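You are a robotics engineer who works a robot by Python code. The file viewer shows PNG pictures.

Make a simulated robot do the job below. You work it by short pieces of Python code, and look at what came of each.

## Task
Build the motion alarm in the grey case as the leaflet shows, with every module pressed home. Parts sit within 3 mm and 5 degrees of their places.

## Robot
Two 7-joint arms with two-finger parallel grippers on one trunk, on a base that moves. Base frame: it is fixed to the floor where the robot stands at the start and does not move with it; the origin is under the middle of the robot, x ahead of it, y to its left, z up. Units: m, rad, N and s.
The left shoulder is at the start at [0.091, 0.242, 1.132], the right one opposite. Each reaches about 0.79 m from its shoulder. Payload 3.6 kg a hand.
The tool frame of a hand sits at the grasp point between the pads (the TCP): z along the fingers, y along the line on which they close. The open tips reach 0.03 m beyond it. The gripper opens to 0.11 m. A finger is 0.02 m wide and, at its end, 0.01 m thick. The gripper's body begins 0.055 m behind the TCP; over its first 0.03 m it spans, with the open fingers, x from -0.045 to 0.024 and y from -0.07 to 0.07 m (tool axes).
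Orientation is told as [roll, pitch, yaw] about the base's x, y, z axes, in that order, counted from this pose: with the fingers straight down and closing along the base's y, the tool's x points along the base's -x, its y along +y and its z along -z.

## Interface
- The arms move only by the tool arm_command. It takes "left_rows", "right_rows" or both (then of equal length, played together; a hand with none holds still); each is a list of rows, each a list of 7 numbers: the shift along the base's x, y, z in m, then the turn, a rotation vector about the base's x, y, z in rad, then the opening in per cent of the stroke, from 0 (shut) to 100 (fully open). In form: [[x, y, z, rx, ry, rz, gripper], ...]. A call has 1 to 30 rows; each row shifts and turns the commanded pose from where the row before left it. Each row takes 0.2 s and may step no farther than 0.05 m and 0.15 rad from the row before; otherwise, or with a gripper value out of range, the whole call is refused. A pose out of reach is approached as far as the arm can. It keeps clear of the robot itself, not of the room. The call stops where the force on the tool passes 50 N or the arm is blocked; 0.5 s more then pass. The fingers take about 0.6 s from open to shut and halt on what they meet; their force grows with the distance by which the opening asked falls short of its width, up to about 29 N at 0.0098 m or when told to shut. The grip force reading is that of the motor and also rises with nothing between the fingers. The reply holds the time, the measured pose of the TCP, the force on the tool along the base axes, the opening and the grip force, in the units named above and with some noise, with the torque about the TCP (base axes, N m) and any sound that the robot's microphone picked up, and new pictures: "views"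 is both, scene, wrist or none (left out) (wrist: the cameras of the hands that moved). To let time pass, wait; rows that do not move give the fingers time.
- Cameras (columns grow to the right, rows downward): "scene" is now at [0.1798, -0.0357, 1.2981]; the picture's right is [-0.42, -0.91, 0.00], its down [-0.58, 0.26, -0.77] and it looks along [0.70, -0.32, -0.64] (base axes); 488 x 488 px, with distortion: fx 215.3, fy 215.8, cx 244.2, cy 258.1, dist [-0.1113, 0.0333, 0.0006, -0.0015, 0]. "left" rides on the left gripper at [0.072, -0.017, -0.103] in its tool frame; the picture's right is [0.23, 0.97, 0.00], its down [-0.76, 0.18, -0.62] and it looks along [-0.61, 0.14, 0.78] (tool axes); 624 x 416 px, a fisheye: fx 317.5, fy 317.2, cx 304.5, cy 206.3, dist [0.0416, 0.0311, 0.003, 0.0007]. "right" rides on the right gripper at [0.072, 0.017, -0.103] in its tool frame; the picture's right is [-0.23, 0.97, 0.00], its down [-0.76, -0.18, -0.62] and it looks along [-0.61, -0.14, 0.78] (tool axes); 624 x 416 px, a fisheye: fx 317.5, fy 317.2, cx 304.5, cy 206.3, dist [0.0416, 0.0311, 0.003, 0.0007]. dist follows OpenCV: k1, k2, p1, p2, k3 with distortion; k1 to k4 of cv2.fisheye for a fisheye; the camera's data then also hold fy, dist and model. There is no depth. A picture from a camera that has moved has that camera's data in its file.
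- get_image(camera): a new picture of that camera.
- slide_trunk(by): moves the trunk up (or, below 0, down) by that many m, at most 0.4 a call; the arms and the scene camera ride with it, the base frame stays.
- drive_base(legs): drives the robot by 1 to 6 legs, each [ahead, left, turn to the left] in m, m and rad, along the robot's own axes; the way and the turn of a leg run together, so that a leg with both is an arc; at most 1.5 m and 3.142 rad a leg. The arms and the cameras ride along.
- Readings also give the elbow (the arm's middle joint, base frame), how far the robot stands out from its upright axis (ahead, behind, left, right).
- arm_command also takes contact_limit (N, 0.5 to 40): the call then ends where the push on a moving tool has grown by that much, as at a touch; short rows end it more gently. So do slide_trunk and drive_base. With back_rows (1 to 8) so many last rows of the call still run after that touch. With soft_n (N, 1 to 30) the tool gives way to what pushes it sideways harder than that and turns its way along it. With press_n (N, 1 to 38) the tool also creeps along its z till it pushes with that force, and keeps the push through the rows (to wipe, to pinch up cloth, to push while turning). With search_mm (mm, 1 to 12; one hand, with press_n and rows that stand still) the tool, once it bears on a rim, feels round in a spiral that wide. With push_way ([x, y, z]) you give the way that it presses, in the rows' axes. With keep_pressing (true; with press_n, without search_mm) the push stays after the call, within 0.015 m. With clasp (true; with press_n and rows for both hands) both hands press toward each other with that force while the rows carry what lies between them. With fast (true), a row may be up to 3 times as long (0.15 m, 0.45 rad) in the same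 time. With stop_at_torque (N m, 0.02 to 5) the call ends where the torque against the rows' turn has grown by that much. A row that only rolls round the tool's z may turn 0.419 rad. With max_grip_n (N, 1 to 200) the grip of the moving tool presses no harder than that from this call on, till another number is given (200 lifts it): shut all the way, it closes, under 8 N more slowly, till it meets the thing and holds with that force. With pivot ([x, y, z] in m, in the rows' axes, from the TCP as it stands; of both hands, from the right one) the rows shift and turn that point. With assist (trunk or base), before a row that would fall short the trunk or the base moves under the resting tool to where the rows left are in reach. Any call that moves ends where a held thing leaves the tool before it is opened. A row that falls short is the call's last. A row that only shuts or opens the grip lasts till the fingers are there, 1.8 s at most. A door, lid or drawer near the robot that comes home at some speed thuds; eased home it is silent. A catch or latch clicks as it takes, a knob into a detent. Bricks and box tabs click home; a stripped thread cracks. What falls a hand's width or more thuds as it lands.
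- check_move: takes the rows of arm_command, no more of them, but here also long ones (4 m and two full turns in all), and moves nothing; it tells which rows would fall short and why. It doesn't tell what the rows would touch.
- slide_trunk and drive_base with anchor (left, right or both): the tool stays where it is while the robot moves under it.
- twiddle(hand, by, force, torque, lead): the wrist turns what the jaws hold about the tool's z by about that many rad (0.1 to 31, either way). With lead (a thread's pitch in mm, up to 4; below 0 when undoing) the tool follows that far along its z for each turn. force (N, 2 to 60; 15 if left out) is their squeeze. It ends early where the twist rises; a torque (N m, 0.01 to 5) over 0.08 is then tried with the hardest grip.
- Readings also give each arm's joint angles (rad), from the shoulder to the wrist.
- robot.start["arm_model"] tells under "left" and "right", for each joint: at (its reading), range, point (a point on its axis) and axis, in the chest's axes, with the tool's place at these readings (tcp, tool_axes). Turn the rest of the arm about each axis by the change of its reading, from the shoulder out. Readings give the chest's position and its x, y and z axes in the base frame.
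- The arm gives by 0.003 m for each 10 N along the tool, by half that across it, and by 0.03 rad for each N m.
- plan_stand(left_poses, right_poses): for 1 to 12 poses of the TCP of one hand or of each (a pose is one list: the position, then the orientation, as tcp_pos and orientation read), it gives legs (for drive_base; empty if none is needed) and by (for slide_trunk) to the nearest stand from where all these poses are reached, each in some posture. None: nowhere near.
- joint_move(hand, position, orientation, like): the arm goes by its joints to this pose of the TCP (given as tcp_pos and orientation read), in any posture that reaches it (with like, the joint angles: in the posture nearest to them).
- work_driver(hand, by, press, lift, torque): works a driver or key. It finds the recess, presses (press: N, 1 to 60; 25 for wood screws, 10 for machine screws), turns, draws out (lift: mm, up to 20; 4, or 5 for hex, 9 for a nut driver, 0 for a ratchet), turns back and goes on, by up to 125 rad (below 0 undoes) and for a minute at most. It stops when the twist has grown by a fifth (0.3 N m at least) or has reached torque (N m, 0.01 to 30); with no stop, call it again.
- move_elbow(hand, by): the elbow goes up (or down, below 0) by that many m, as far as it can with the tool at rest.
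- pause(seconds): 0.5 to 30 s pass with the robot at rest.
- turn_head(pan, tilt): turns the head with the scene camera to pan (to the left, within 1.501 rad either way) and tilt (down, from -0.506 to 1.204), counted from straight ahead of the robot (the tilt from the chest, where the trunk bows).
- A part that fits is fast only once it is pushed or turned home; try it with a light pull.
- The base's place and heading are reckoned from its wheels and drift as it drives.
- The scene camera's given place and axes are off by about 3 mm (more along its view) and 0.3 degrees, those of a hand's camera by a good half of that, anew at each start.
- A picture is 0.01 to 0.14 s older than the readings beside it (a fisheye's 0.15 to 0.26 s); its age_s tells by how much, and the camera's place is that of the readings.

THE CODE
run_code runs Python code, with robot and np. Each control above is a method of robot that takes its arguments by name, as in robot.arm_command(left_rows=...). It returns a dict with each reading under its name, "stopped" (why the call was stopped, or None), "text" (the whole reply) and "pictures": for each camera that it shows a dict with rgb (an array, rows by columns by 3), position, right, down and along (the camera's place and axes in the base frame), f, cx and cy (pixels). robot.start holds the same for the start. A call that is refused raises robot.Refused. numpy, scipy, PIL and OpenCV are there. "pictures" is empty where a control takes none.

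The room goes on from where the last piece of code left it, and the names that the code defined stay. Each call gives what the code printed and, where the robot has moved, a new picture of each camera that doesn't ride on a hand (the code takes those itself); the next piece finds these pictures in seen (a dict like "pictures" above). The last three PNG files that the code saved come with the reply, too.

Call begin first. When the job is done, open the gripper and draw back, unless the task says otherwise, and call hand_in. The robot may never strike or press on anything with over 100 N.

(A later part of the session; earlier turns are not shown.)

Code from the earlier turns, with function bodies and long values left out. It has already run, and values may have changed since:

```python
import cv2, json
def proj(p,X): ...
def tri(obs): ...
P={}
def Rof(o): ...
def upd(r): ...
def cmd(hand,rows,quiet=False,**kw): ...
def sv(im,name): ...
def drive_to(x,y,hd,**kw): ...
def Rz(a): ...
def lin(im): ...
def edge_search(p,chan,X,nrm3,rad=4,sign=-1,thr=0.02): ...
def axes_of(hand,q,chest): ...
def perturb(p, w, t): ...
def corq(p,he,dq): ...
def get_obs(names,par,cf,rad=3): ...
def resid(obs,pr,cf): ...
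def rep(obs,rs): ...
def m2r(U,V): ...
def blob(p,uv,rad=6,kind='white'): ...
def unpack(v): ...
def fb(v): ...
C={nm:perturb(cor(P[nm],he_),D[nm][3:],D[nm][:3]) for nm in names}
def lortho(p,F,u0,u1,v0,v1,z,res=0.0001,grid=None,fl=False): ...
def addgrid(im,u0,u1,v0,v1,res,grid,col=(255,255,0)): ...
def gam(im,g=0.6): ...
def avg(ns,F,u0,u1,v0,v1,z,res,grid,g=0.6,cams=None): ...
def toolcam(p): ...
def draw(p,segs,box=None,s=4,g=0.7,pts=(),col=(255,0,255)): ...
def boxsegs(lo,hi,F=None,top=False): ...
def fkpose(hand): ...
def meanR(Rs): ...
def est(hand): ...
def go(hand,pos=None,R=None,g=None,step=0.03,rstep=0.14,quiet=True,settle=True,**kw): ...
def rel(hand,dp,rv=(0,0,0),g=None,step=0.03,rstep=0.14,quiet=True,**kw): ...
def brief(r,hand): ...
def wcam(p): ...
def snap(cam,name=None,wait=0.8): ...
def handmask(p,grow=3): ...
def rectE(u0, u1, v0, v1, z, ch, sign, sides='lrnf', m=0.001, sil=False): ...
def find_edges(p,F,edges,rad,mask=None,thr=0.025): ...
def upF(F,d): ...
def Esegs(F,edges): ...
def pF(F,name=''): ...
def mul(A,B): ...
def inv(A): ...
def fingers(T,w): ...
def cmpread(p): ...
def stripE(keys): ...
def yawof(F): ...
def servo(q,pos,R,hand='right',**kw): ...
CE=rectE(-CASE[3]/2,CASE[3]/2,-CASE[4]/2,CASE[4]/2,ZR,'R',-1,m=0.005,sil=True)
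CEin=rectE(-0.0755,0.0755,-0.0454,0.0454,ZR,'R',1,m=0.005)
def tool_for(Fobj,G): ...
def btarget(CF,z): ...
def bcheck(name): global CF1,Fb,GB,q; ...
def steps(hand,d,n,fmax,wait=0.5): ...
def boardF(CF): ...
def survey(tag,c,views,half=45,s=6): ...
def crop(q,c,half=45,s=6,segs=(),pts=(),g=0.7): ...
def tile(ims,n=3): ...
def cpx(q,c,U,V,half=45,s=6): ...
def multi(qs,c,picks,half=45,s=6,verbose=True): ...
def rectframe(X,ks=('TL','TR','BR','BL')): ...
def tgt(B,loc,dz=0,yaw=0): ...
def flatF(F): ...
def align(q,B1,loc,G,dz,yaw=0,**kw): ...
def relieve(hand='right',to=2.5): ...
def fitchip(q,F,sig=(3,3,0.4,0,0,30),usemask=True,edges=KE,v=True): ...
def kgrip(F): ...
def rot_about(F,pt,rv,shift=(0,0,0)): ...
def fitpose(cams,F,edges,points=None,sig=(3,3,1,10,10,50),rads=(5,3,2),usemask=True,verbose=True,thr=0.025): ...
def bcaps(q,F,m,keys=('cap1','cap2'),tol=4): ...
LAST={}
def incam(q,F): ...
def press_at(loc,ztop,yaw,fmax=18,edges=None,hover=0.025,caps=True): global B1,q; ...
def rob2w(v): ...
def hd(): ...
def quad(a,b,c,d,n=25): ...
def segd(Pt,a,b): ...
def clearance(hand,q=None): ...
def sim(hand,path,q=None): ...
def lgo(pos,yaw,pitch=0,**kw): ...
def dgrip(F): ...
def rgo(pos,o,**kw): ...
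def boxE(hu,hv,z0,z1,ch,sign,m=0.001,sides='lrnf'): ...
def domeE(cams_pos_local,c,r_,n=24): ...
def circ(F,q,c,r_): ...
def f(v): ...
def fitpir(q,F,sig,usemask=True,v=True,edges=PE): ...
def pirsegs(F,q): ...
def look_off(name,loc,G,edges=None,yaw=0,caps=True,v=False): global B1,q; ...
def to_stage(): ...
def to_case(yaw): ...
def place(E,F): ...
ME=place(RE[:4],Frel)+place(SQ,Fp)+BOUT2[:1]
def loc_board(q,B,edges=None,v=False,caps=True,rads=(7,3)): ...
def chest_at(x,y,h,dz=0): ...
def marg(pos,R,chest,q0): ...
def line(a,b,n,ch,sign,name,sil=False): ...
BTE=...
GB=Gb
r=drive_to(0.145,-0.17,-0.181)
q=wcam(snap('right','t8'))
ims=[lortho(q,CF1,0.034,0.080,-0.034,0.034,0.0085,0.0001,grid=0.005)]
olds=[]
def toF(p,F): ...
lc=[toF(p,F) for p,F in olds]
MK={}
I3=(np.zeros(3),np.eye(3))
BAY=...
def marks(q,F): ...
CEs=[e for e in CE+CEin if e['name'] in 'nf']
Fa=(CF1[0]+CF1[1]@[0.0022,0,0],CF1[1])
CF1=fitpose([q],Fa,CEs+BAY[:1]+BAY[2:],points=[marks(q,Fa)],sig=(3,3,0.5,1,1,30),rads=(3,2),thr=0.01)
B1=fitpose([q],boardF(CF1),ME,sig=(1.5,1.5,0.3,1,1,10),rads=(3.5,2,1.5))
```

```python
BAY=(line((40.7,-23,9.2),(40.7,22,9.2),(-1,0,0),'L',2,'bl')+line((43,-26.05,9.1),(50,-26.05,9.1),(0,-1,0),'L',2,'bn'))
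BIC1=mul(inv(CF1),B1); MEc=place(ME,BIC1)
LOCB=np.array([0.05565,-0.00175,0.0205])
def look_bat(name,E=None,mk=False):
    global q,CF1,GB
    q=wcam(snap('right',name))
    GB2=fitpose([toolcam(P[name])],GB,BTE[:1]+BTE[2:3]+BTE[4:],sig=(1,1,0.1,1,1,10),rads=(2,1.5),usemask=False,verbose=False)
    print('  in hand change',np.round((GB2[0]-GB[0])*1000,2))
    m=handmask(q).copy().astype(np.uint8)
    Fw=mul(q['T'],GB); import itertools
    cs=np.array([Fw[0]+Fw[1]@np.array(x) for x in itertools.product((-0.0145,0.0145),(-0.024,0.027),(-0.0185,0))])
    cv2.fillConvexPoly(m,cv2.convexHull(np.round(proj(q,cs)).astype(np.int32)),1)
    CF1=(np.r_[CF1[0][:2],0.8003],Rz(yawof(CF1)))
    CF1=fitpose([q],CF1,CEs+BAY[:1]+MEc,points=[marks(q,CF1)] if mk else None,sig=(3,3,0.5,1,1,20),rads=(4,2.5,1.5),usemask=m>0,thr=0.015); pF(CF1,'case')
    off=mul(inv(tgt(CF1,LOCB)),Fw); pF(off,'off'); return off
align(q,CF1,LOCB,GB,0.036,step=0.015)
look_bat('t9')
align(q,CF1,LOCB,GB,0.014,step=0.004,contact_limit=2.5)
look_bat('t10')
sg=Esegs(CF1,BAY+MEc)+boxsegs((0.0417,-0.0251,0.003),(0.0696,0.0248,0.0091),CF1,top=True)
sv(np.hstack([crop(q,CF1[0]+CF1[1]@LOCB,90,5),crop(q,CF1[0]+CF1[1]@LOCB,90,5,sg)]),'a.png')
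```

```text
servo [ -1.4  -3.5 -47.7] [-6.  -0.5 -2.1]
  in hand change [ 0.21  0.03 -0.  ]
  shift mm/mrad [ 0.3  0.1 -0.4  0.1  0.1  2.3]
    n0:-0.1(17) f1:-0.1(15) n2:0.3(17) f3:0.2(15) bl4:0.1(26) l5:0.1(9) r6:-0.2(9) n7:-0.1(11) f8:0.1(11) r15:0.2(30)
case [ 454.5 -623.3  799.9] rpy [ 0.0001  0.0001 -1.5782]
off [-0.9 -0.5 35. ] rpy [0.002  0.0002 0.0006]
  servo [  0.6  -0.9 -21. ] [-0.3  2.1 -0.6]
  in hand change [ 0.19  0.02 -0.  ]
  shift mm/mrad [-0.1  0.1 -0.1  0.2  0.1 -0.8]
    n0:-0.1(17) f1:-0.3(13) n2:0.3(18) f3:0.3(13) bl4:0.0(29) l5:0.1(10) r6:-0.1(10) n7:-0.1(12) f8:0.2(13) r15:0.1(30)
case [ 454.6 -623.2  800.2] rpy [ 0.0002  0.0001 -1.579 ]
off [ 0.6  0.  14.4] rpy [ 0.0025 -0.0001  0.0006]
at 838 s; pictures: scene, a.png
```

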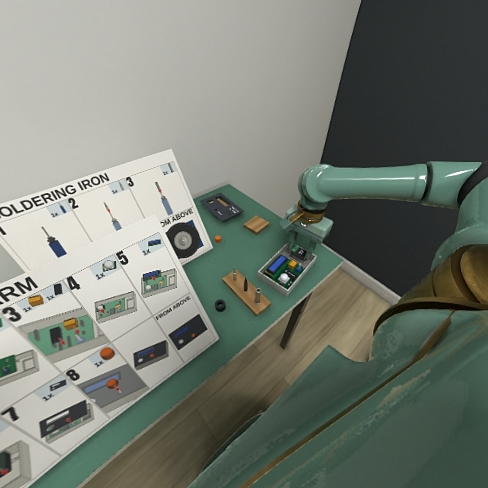

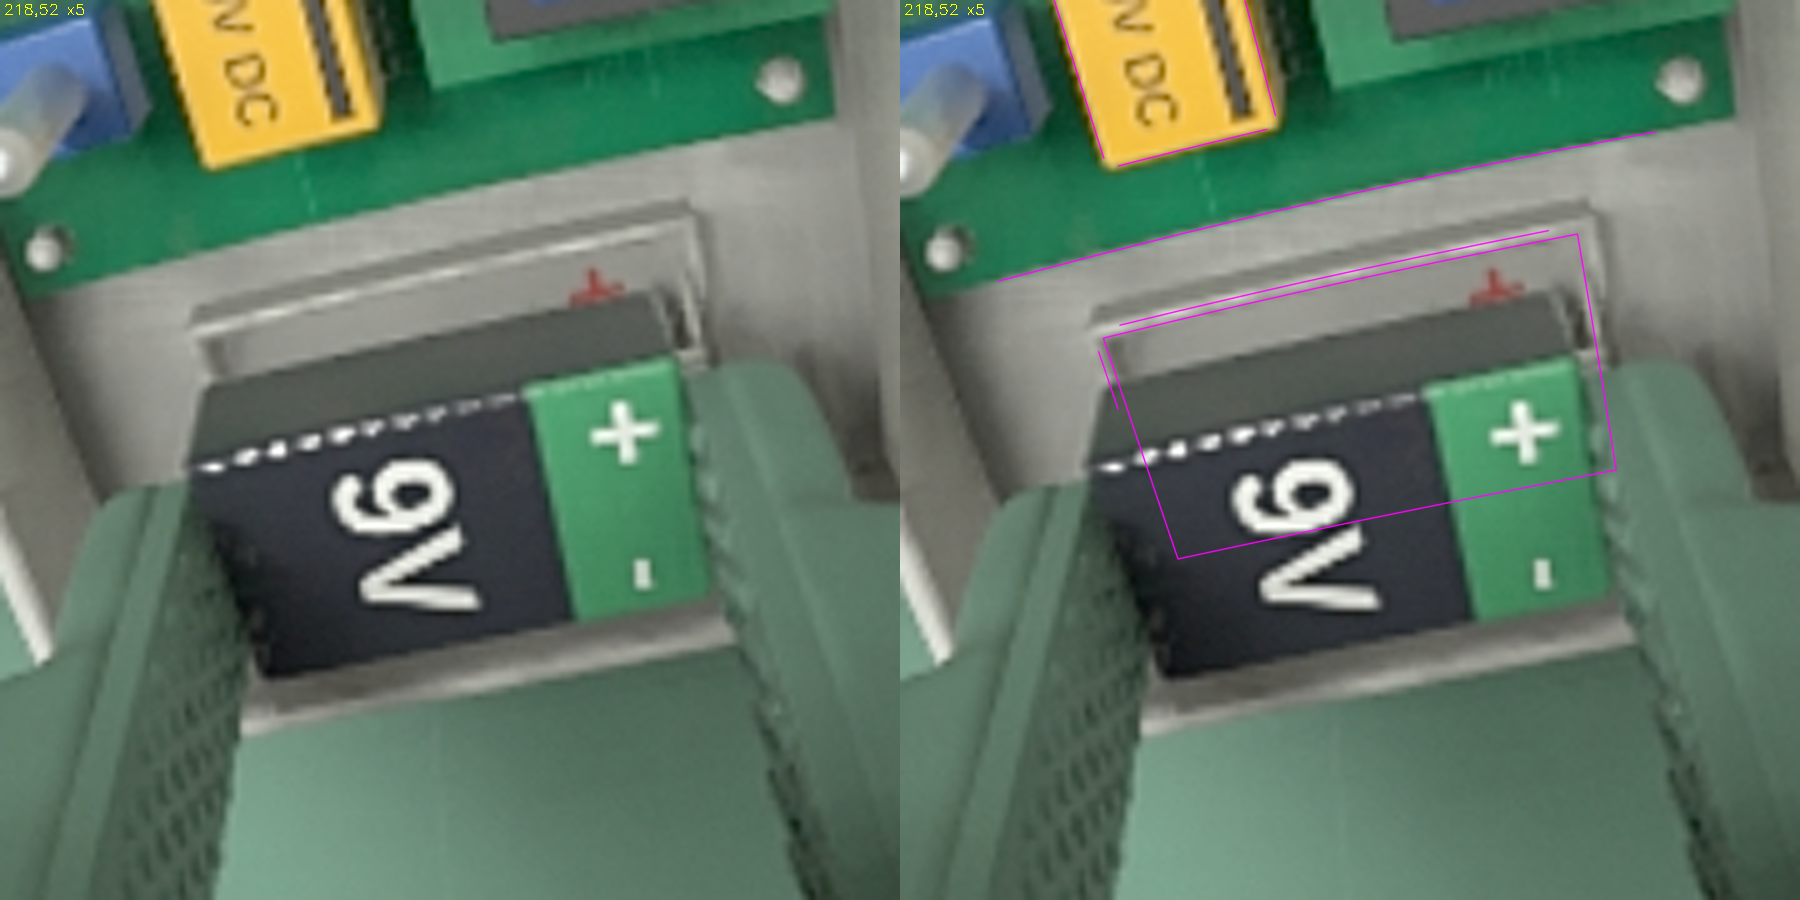

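```python
GB=(GB[0]+[0.0001,0,0],GB[1])
align(q,CF1,LOCB,GB,0.008,step=0.002,contact_limit=2.5)
off=look_bat('t11')
if np.abs(off[0][:2]).max()>0.00035:
    align(q,CF1,LOCB,GB,0.0078,step=0.002,contact_limit=2.5); off=look_bat('t11')
sg=boxsegs((0.0417,-0.0251,0.003),(0.0696,0.0248,0.0091),CF1,top=True)+boxsegs((-0.01325,-0.02275,-0.0175),(0.01325,0.02275,0),mul(q['T'],GB))
sv(np.hstack([crop(q,CF1[0]+CF1[1]@LOCB,75,6),crop(q,CF1[0]+CF1[1]@LOCB,75,6,sg)]),'a.png')
```

```text
servo [ 0.   0.5 -6.4] [ 0.   2.6 -0.6]
  in hand change [ 0.08  0.03 -0.  ]
  shift mm/mrad [-0.   0.   0.2  0.2  0.1  0.3]
    n0:-0.1(17) f1:-0.4(13) n2:0.3(17) f3:0.3(12) bl4:0.0(30) l5:0.0(11) r6:-0.2(10) n7:-0.2(13) f8:0.2(13) r15:0.1(30)
case [ 454.6 -623.2  800.5] rpy [ 0.0002  0.0001 -1.5787]
off [ 0.4 -0.5  8.1] rpy [0.003  0.0002 0.0006]
  servo [ 0.6  0.4 -0.3] [-0.3  3.2 -0.6]
  in hand change [ 0.09  0.03 -0.  ]
  shift mm/mrad [-0.1 -1.1  0.1  0.2  0.1 -0.2]
    n0:-0.0(16) f1:-0.5(13) n2:0.3(17) f3:0.2(12) bl4:0.0(30) l5:0.1(11) r6:-0.2(10) n7:-0.1(13) f8:0.2(13) r15:0.1(30)
case [ 453.6 -623.   800.4] rpy [ 0.0002  0.0001 -1.5789]
off [-0.2  0.7  7.4] rpy [-0.0036 -0.0056  0.0006]
at 841 s; pictures: scene, a.png
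```

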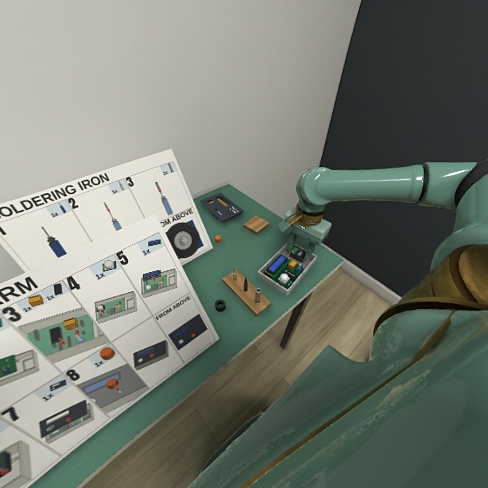

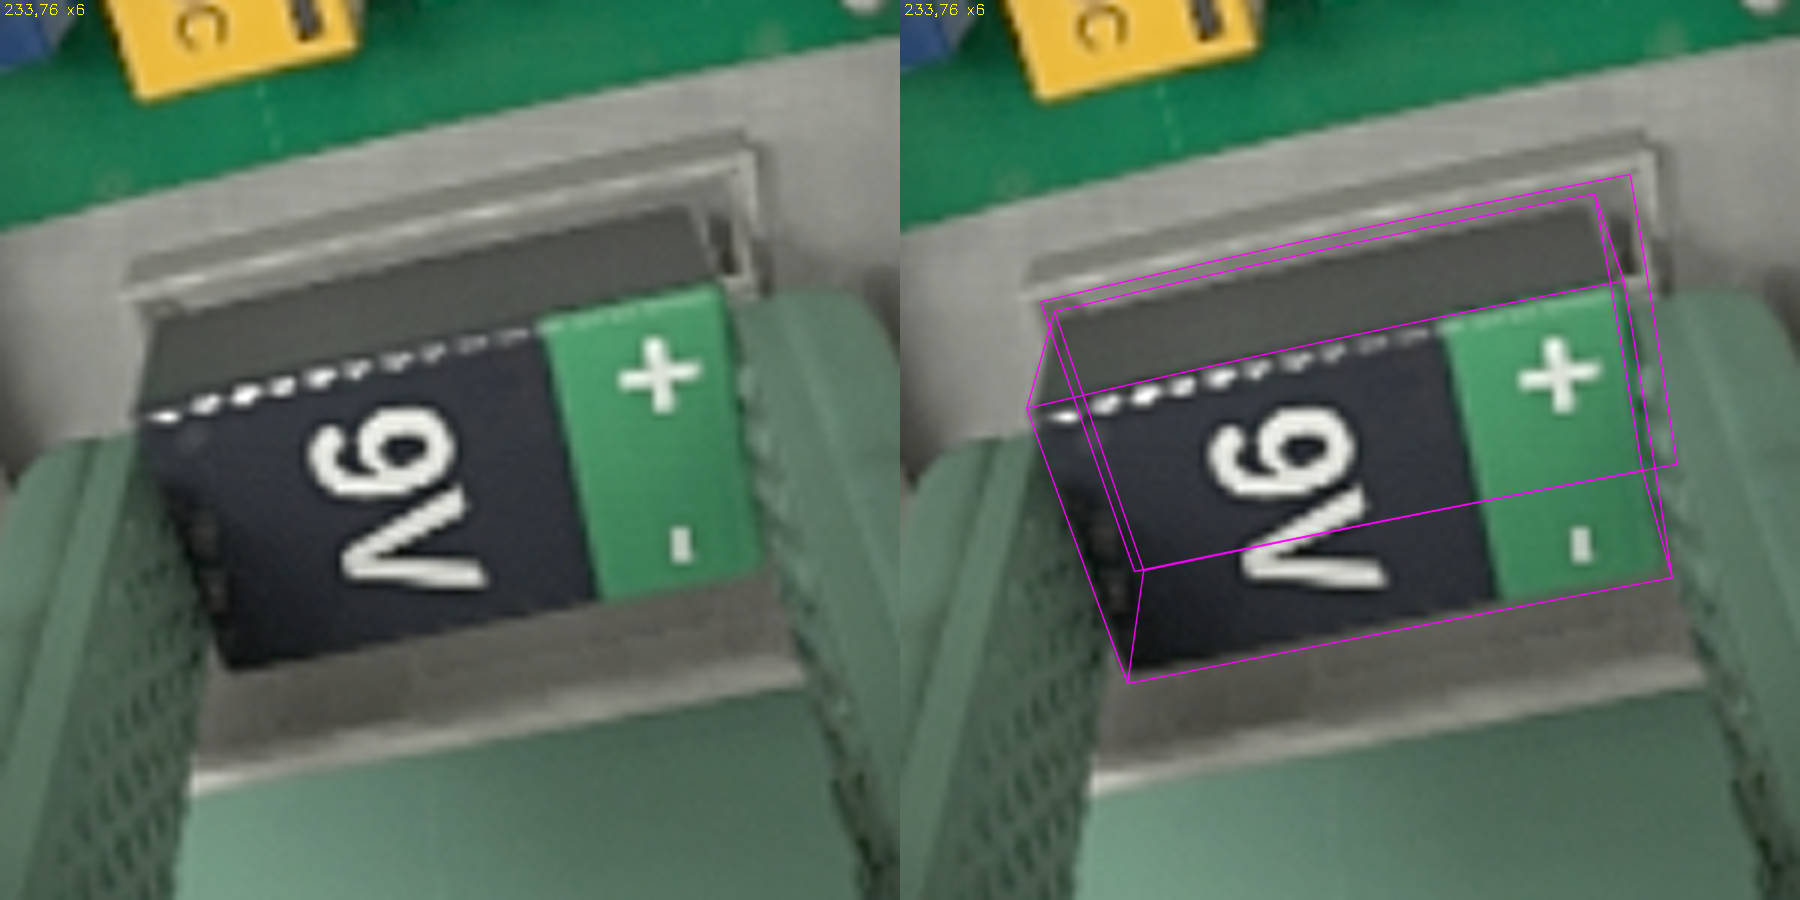

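```python
rel('right',[-0.0003,0,-0.0006])
r=steps('right',(0,0,-0.0008),14,5)
off=look_bat('t12')
sv(crop(q,CF1[0]+CF1[1]@LOCB,75,6),'a.png')
```

```text
0 fk [ 453.9 -678.3  853.7] z 0.853 F [ 1.  -0.8 -1. ] T [-0.02, 0.01, -0.02] w 0.0443 []
1 fk [ 452.9 -678.8  853.1] z 0.853 F [ 0.3 -0.4 -1. ] T [0.0, -0.02, 0.01] w 0.0443 []
2 fk [ 452.9 -678.5  852.1] z 0.8508 F [0.2 2.3 1.4] T [0.01, -0.02, 0.02] w 0.0443 []
3 fk [ 452.8 -678.7  852.1] z 0.8508 F [1.3 2.  1.3] T [0.05, -0.01, 0.01] w 0.0443 []
4 fk [ 453.  -678.6  851.2] z 0.8506 F [-0.5  0.4  1.5] T [0.03, 0.02, 0.0] w 0.0443 []
5 fk [ 452.8 -678.5  850.7] z 0.8502 F [ 2.4 -0.5  2.8] T [0.0, -0.06, 0.0] w 0.0443 []
6 fk [ 452.6 -678.5  849.5] z 0.85 F [ 0.9 -0.3  4. ] T [-0.01, -0.03, -0.01] w 0.0443 []
7 fk [ 452.5 -678.6  849.5] z 0.85 F [ 1.  -1.7  3.8] T [-0.09, 0.0, -0.03] w 0.0443 []
8 fk [ 452.6 -678.7  849.5] z 0.8497 F [1.2 0.1 4.9] T [-0.03, -0.07, 0.04] w 0.0443 []
  in hand change [ 0.08  0.03 -0.  ]
  shift mm/mrad [-1.2  0.7  0.1  0.3 -0.3 -3.6]
    n0:-0.0(16) f1:-0.5(13) n2:0.5(17) f3:0.3(12) bl4:0.9(30) l5:-0.1(11) r6:-0.0(11) n7:-0.2(14) f8:0.2(14) r15:0.3(30)
case [ 454.3 -621.8  800.4] rpy [ 0.0003 -0.0003 -1.5825]
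off [1.5 0.7 2.5] rpy [-0.0001 -0.0065  0.0033]
at 851 s; pictures: scene, a.png
```

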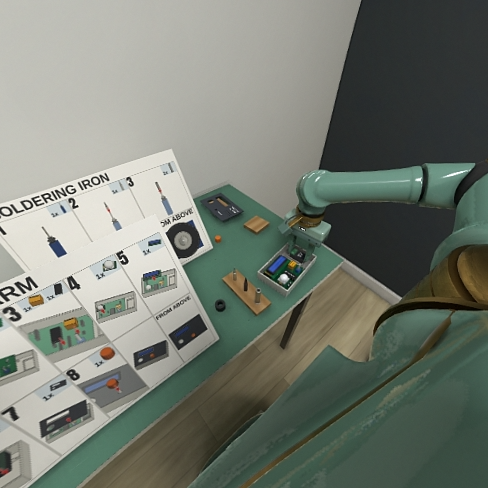

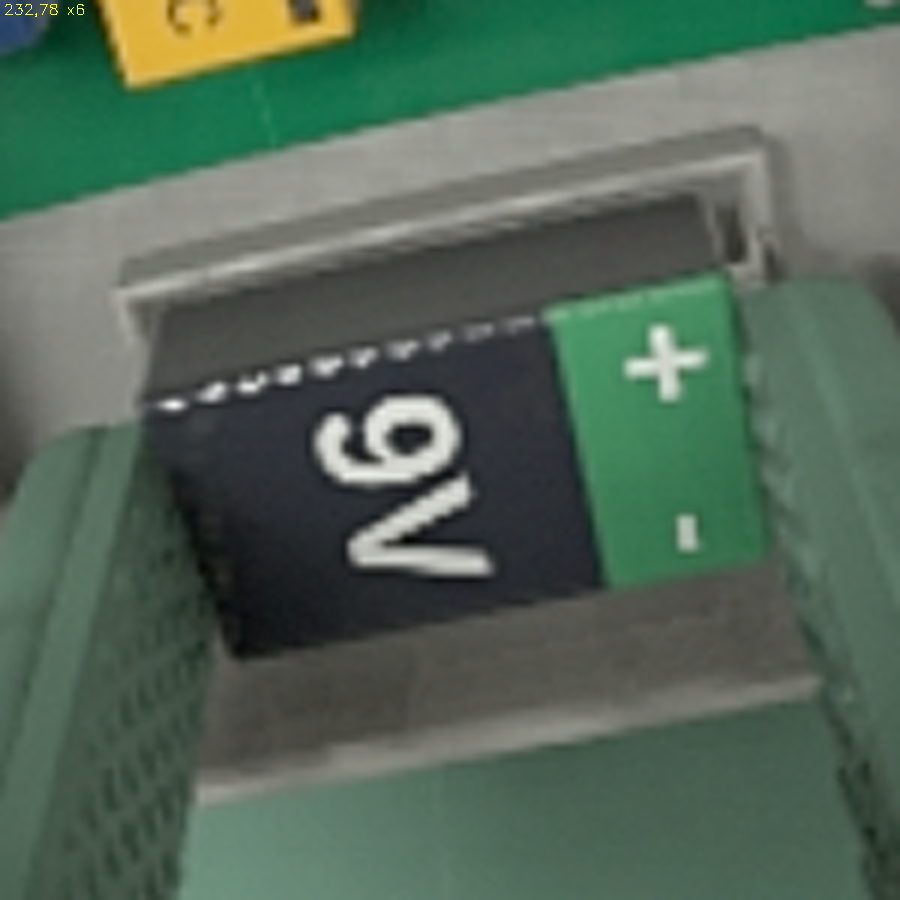

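```python
sg=boxsegs((0.0417,-0.0251,0.003),(0.0696,0.0248,0.0091),CF1,top=True)+boxsegs((-0.01325,-0.02275,-0.0175),(0.01325,0.02275,0),mul(q['T'],GB))+Esegs(CF1,CE+CEin+MEc+BAY[:1])
sv(np.hstack([crop(q,CF1[0]+CF1[1]@LOCB,95,5,g=0.8),crop(q,CF1[0]+CF1[1]@LOCB,95,5,sg,g=0.8)]),'a.png')
r=upd(robot.pause(seconds=1.0)); print(r['right_mean force'],r['right_wrist_torque'],r['right_tcp_pos'],r['right_orientation'],q['T'][0])
a=draw(toolcam(P['t11']),[],(225,70,400,240),5); b=draw(toolcam(P['t12']),[],(225,70,400,240),5); sv(np.hstack([a,b]),'b.png')
```

```text
[1.41, -0.42, 4.95] [-0.03, -0.07, -0.01] [0.4533, -0.6778, 0.8497] [0.0, -0.014, -1.583] [ 0.4528 -0.6778  0.8493]
at 852 s; pictures: scene, a.png, b.png
```

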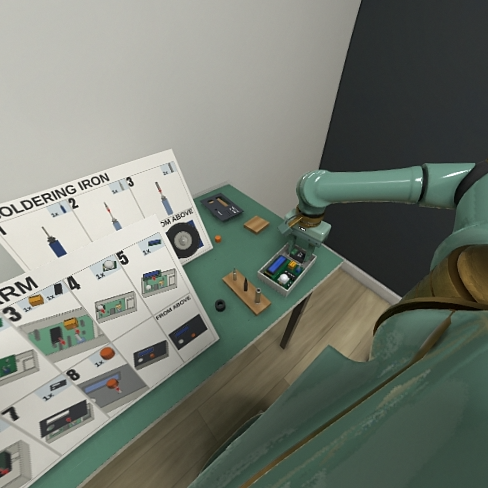

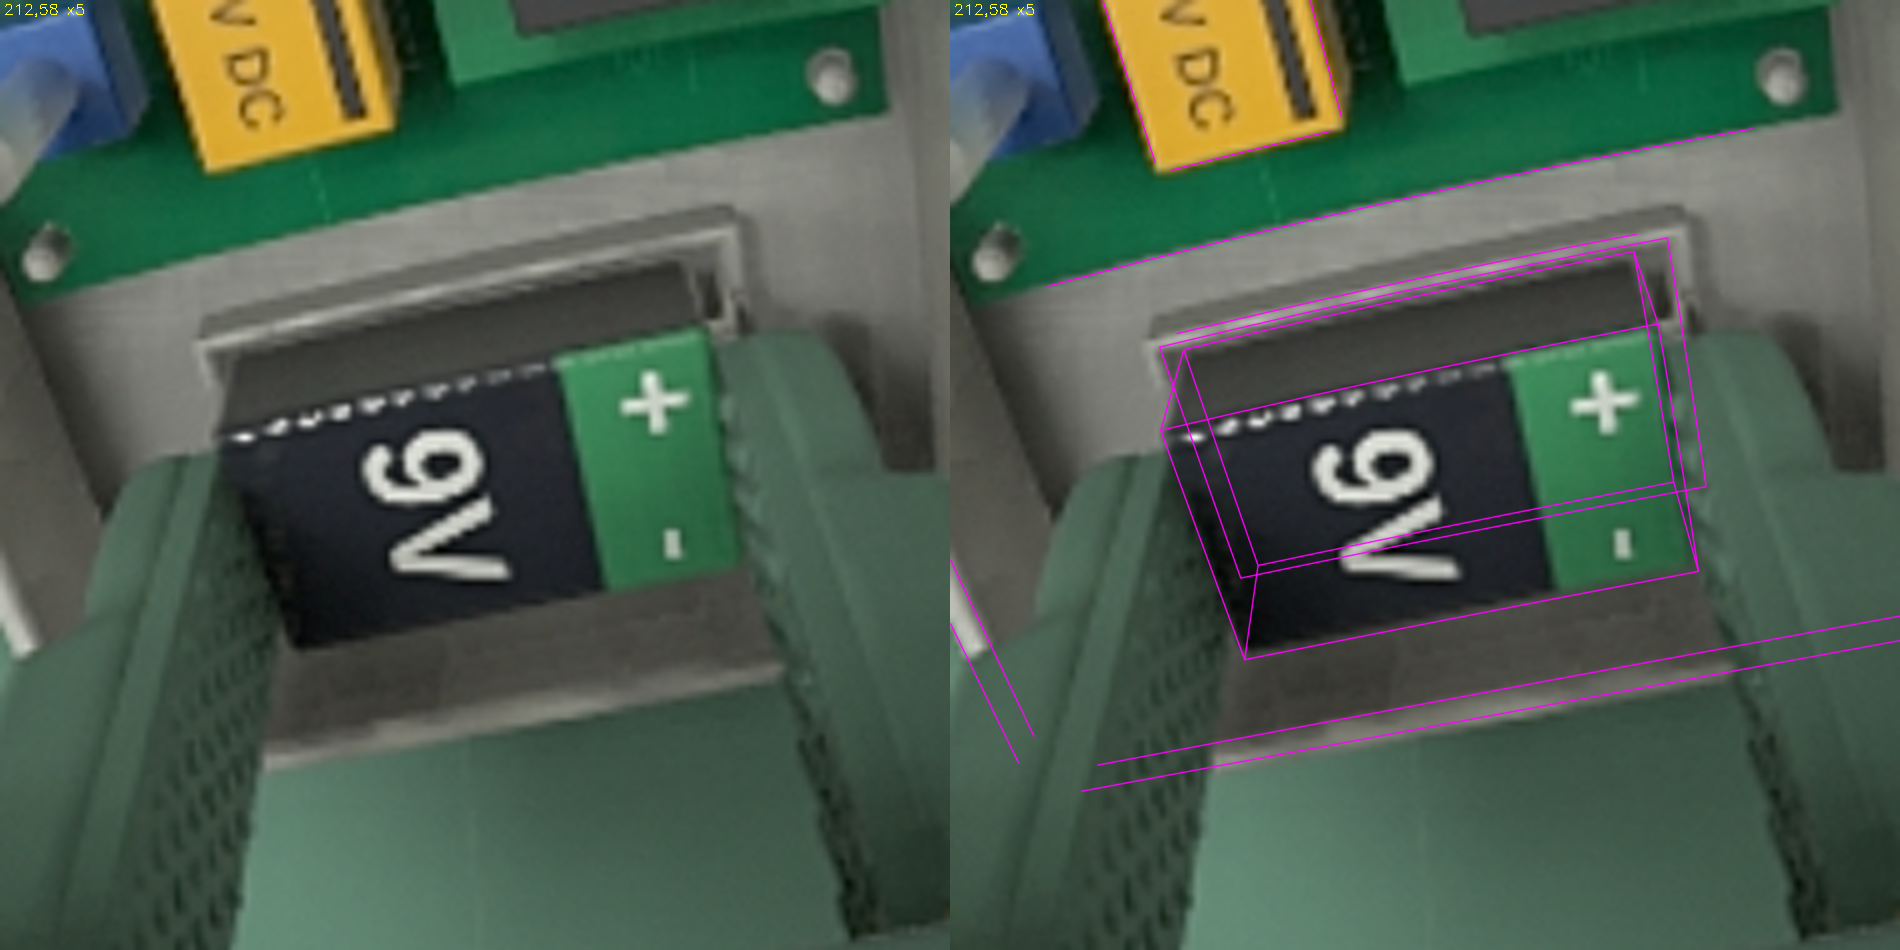

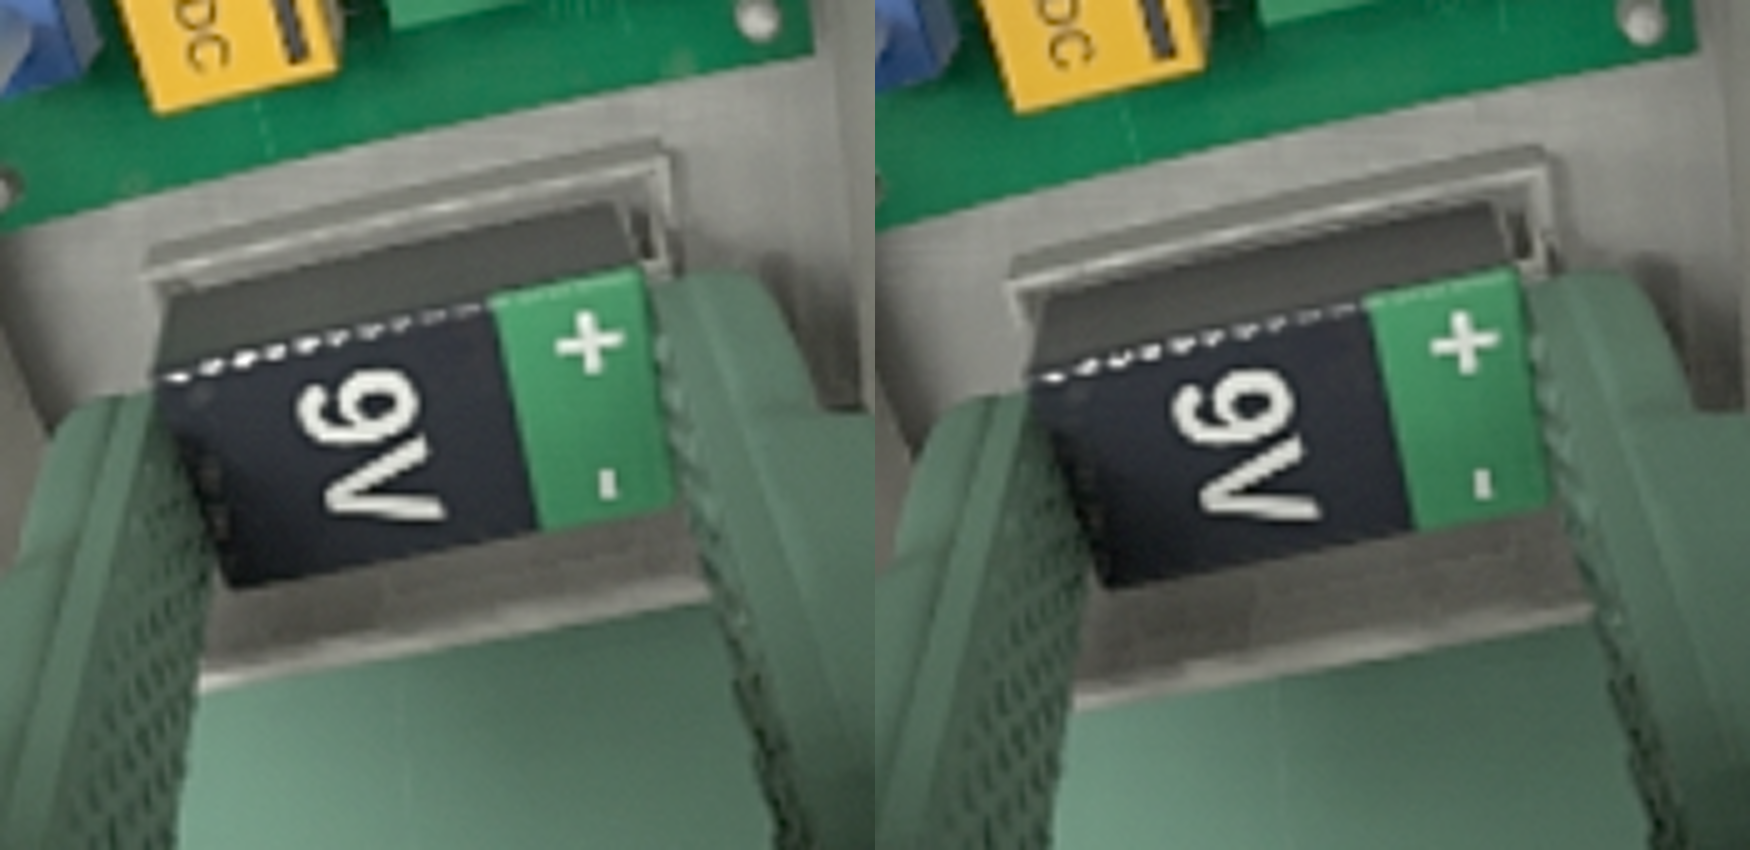

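```python
r=steps('right',(0,0,-0.0007),8,11)
off=look_bat('t13')
sv(crop(q,CF1[0]+CF1[1]@LOCB,75,6),'a.png')
```

```text
0 fk [ 452.7 -678.6  849.2] z 0.8478 F [ 0.2 -1.9  5.6] T [-0.07, -0.01, -0.04] w 0.0443 []
1 fk [ 452.5 -678.6  846.5] z 0.8479 F [0.9 0.5 6.7] T [0.0, 0.0, 0.0] w 0.0443 []
2 fk [ 452.4 -678.1  844.8] z 0.8466 F [-0.7 -2.5  5. ] T [-0.07, -0.03, -0.02] w 0.0443 []
3 fk [ 452.5 -678.6  843.9] z 0.8458 F [ 0.1 -1.8  5.9] T [-0.09, 0.0, -0.01] w 0.0443 ['heard: snap']
4 fk [ 453.  -677.9  843.9] z 0.8457 F [ 0.  -3.   5.1] T [-0.07, -0.01, 0.03] w 0.0443 []
5 fk [ 452.5 -678.2  843.4] z 0.8456 F [-2.5  0.1  8.7] T [-0.06, 0.01, 0.02] w 0.0443 []
6 fk [ 452.5 -678.2  843.4] z 0.8456 F [-1.  -1.1  8.6] T [-0.11, -0.02, 0.05] w 0.0443 []
7 fk [ 452.3 -678.5  843. ] z 0.8454 F [-1.1  0.6 10. ] T [-0.07, -0.06, 0.01] w 0.0443 []
  in hand change [ 0.08  0.02 -0.  ]
  shift mm/mrad [-0.7  0.4 -0.6  0.4  0.2  1.4]
    n0:-0.0(16) f1:-0.4(13) n2:0.5(16) f3:0.2(12) l5:0.1(12) r6:-0.2(11) n7:-0.2(14) f8:0.3(14) r15:0.1(30)
case [ 454.7 -621.1  799.7] rpy [ 0.0004  0.0002 -1.5811]
off [ 1.6  0.7 -1.6] rpy [-0.0019 -0.0033  0.001 ]
at 860 s; pictures: scene, a.png
```

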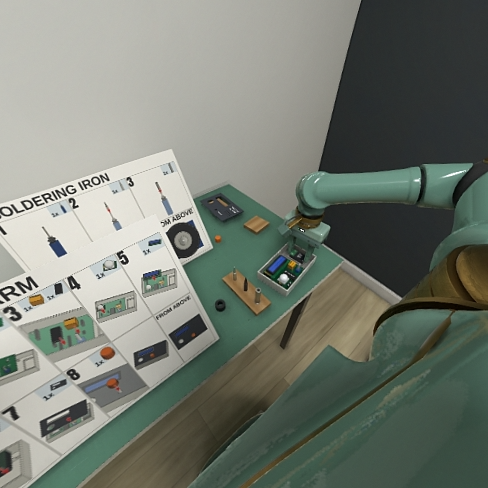

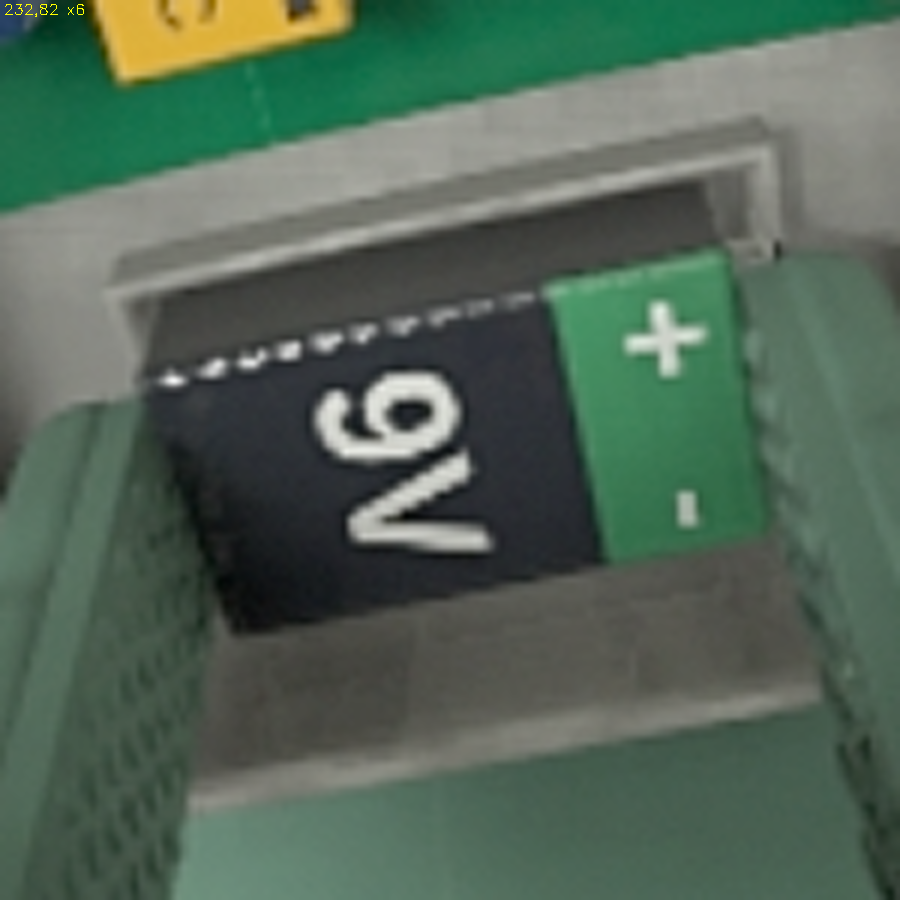

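```python
relieve(to=2.5)
cmd('right',[[0,0,0,0,0,0,47]],quiet=True)
r=rel('right',[0,0,0.035],step=0.006,contact_limit=4); brief(r,'right')
q=wcam(snap('right','t14'))
CF1=fitpose([q],flatF(CF1),CE+CEin+MEc,sig=(3,3,0.5,1,1,20),rads=(4,2.5,1.5)); pF(CF1,'case')
Fb=fitpose([q],tgt(CF1,LOCB),[BTE[0],BTE[1],BTE[2],BTE[4]],sig=(2,2,0.5,5,5,30),rads=(3,2,1.5)); pF(mul(inv(CF1),Fb),'battery in case')
sv(crop(q,CF1[0]+CF1[1]@LOCB,90,5,Esegs(Fb,BTE)),'a.png')
cmd('right',[[0,0,0,0,0,0,0]],quiet=True,max_grip_n=200)
r=servo(q,Fb[0]+[0,0,0.034],Rof([0,0,yawof(CF1)]),step=0.006,contact_limit=3)
r=rel('right',[0,0,-0.008],step=0.001,contact_limit=3); brief(r,'right')
r=steps('right',(0,0,-0.0012),10,18)
relieve(to=4)
r=rel('right',[0,0,0.06],step=0.01); brief(r,'right')
```

```text
right t 860.9 pos [0.453, -0.6769, 0.8454] ori [-0.001, -0.009, -1.586] F [0.3, 1.1, 2.1] T [-0.01, -0.09, 0.02] w 0.0443 ff 29.0 
right t 863.4 pos [0.4509, -0.6788, 0.8792] ori [-0.001, -0.007, -1.586] F [0.0, -0.2, -0.1] T [-0.01, -0.01, 0.01] w 0.0515 ff 0.1 
  shift mm/mrad [ 1.1 -0.8  1.1  0.1 -0.4 -5.8]
    r1:-1.0(18) n2:-0.0(16) f3:-0.0(14) r5:-0.3(20) n6:0.4(16) f7:0.2(13) l8:-0.0(9) r9:0.0(9) n10:-0.2(11) f11:0.3(11) r18:0.3(30)
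case [ 453.9 -622.2  800.8] rpy [ 0.0001 -0.0004 -1.5869]
  shift mm/mrad [ 0.4  0.7  0.1 -0.6 -0.2 -4.7]
    gb0:-0.1(12) end1:-0.1(11) r2:0.0(16) lt3:0.0(6)
battery in case [56.1 -1.1 20.6] rpy [-0.0006 -0.0002 -0.0047]
  servo [  0.2  -0.3 -23.6] [ 7.7 -2.2 -2.3]
right t 868.1 pos [0.4529, -0.6781, 0.8503] ori [-0.004, -0.003, -1.583] F [0.6, -0.4, -1.0] T [0.01, 0.02, -0.02] w 0.0 ff 22.8 STOP
   > stopped in row 7 (right hand): the force on the tool changed by as much as was asked; the commanded pose now lies on the row's line, as far along as the tool got
right t 868.1 pos [0.4529, -0.6781, 0.8503] ori [-0.004, -0.003, -1.583] F [0.6, -0.4, -1.0] T [0.01, 0.02, -0.02] w 0.0 ff 22.8 STOP
   > stopped in row 7 (right hand): the force on the tool changed by as much as was asked; the commanded pose now lies on the row's line, as far along as the tool got
0 fk [ 453.4 -679.3  851. ] z 0.8499 F [ 0.6 -0.2  2.3] T [0.01, 0.02, 0.0] w 0.0 []
1 fk [ 453.7 -678.5  851.1] z 0.8508 F [-0.3 -2.1  6.5] T [-0.04, -0.03, 0.01] w 0.0 []
2 fk [ 453.6 -678.9  851.3] z 0.8507 F [ 1.1 -0.1  8.6] T [-0.02, -0.03, -0.02] w 0.0 []
3 fk [ 452.2 -678.7  850. ] z 0.8506 F [-0.4  0.5 10.8] T [0.04, 0.0, -0.04] w 0.0 []
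4 fk [ 452.3 -679.2  850.1] z 0.8506 F [-0.6 -0.1 13.4] T [0.05, 0.04, -0.03] w 0.0 []
5 fk [ 452.1 -678.5  849.7] z 0.8505 F [-1.3 -0.2 14.5] T [0.03, 0.06, 0.0] w 0.0 []
6 fk [ 452.1 -679.   849.7] z 0.8505 F [-0.3 -2.  18. ] T [0.02, 0.05, 0.05] w 0.0 []
right t 876.9 pos [0.4536, -0.6779, 0.8507] ori [0.0, -0.003, -1.587] F [1.9, -0.1, 2.7] T [0.02, -0.05, -0.02] w 0.0 ff 22.6 
right t 878.6 pos [0.4523, -0.6791, 0.9069] ori [-0.004, -0.003, -1.587] F [0.2, -0.6, 0.2] T [-0.03, 0.0, 0.02] w 0.0 ff 22.5
at 879 s; pictures: scene, a.png
```

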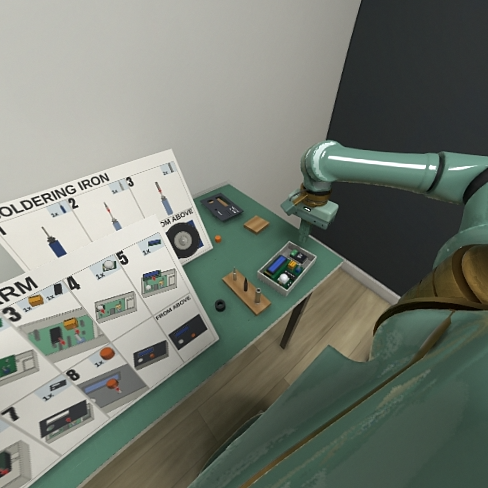

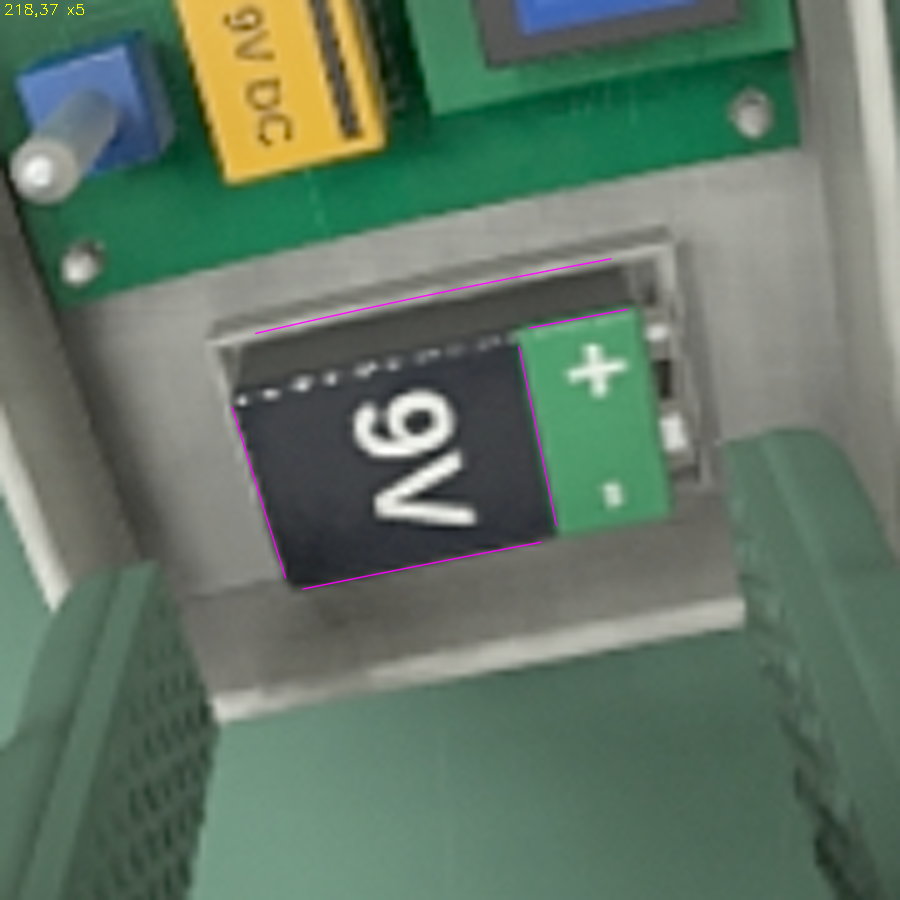

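```python
cmd('right',[[0,0,0.03,0,0,0,80]],quiet=True)
c=CF1[0]+[0,0,0.02]
qs,ims=survey('in',c,[(-1.58,-0.02,0.93,0),(-0.8,0.0,0.93,0),(0.0,0.02,0.92,0),(0.0,0.07,0.90,0),(1.0,0.02,0.93,0),(1.6,0.04,0.92,0)],half=125,s=2.6)
sv(tile(ims,3),'a.png')
for qq in qs:
    F=fitpose([qq],flatF(CF1),CE+CEin,sig=(3,3,0.5,1,1,20),rads=(4,2.5,1.5),verbose=False); pF(F)
```

```text
[ 454.6 -622.   799.8] rpy [ 0.     -0.     -1.5884]
 [ 454.7 -622.1  800. ] rpy [-0.0001 -0.0001 -1.5873]
 [ 455.1 -621.3  799.7] rpy [-0.0002 -0.     -1.5884]
 [ 454.7 -621.6  800.8] rpy [ 0.     -0.     -1.5885]
 [ 455.  -622.1  799.6] rpy [-0.0001 -0.0004 -1.5877]
 [ 454.5 -621.5  799.8] rpy [ 0.     -0.0006 -1.5892]
at 895 s; pictures: scene, a.png
```

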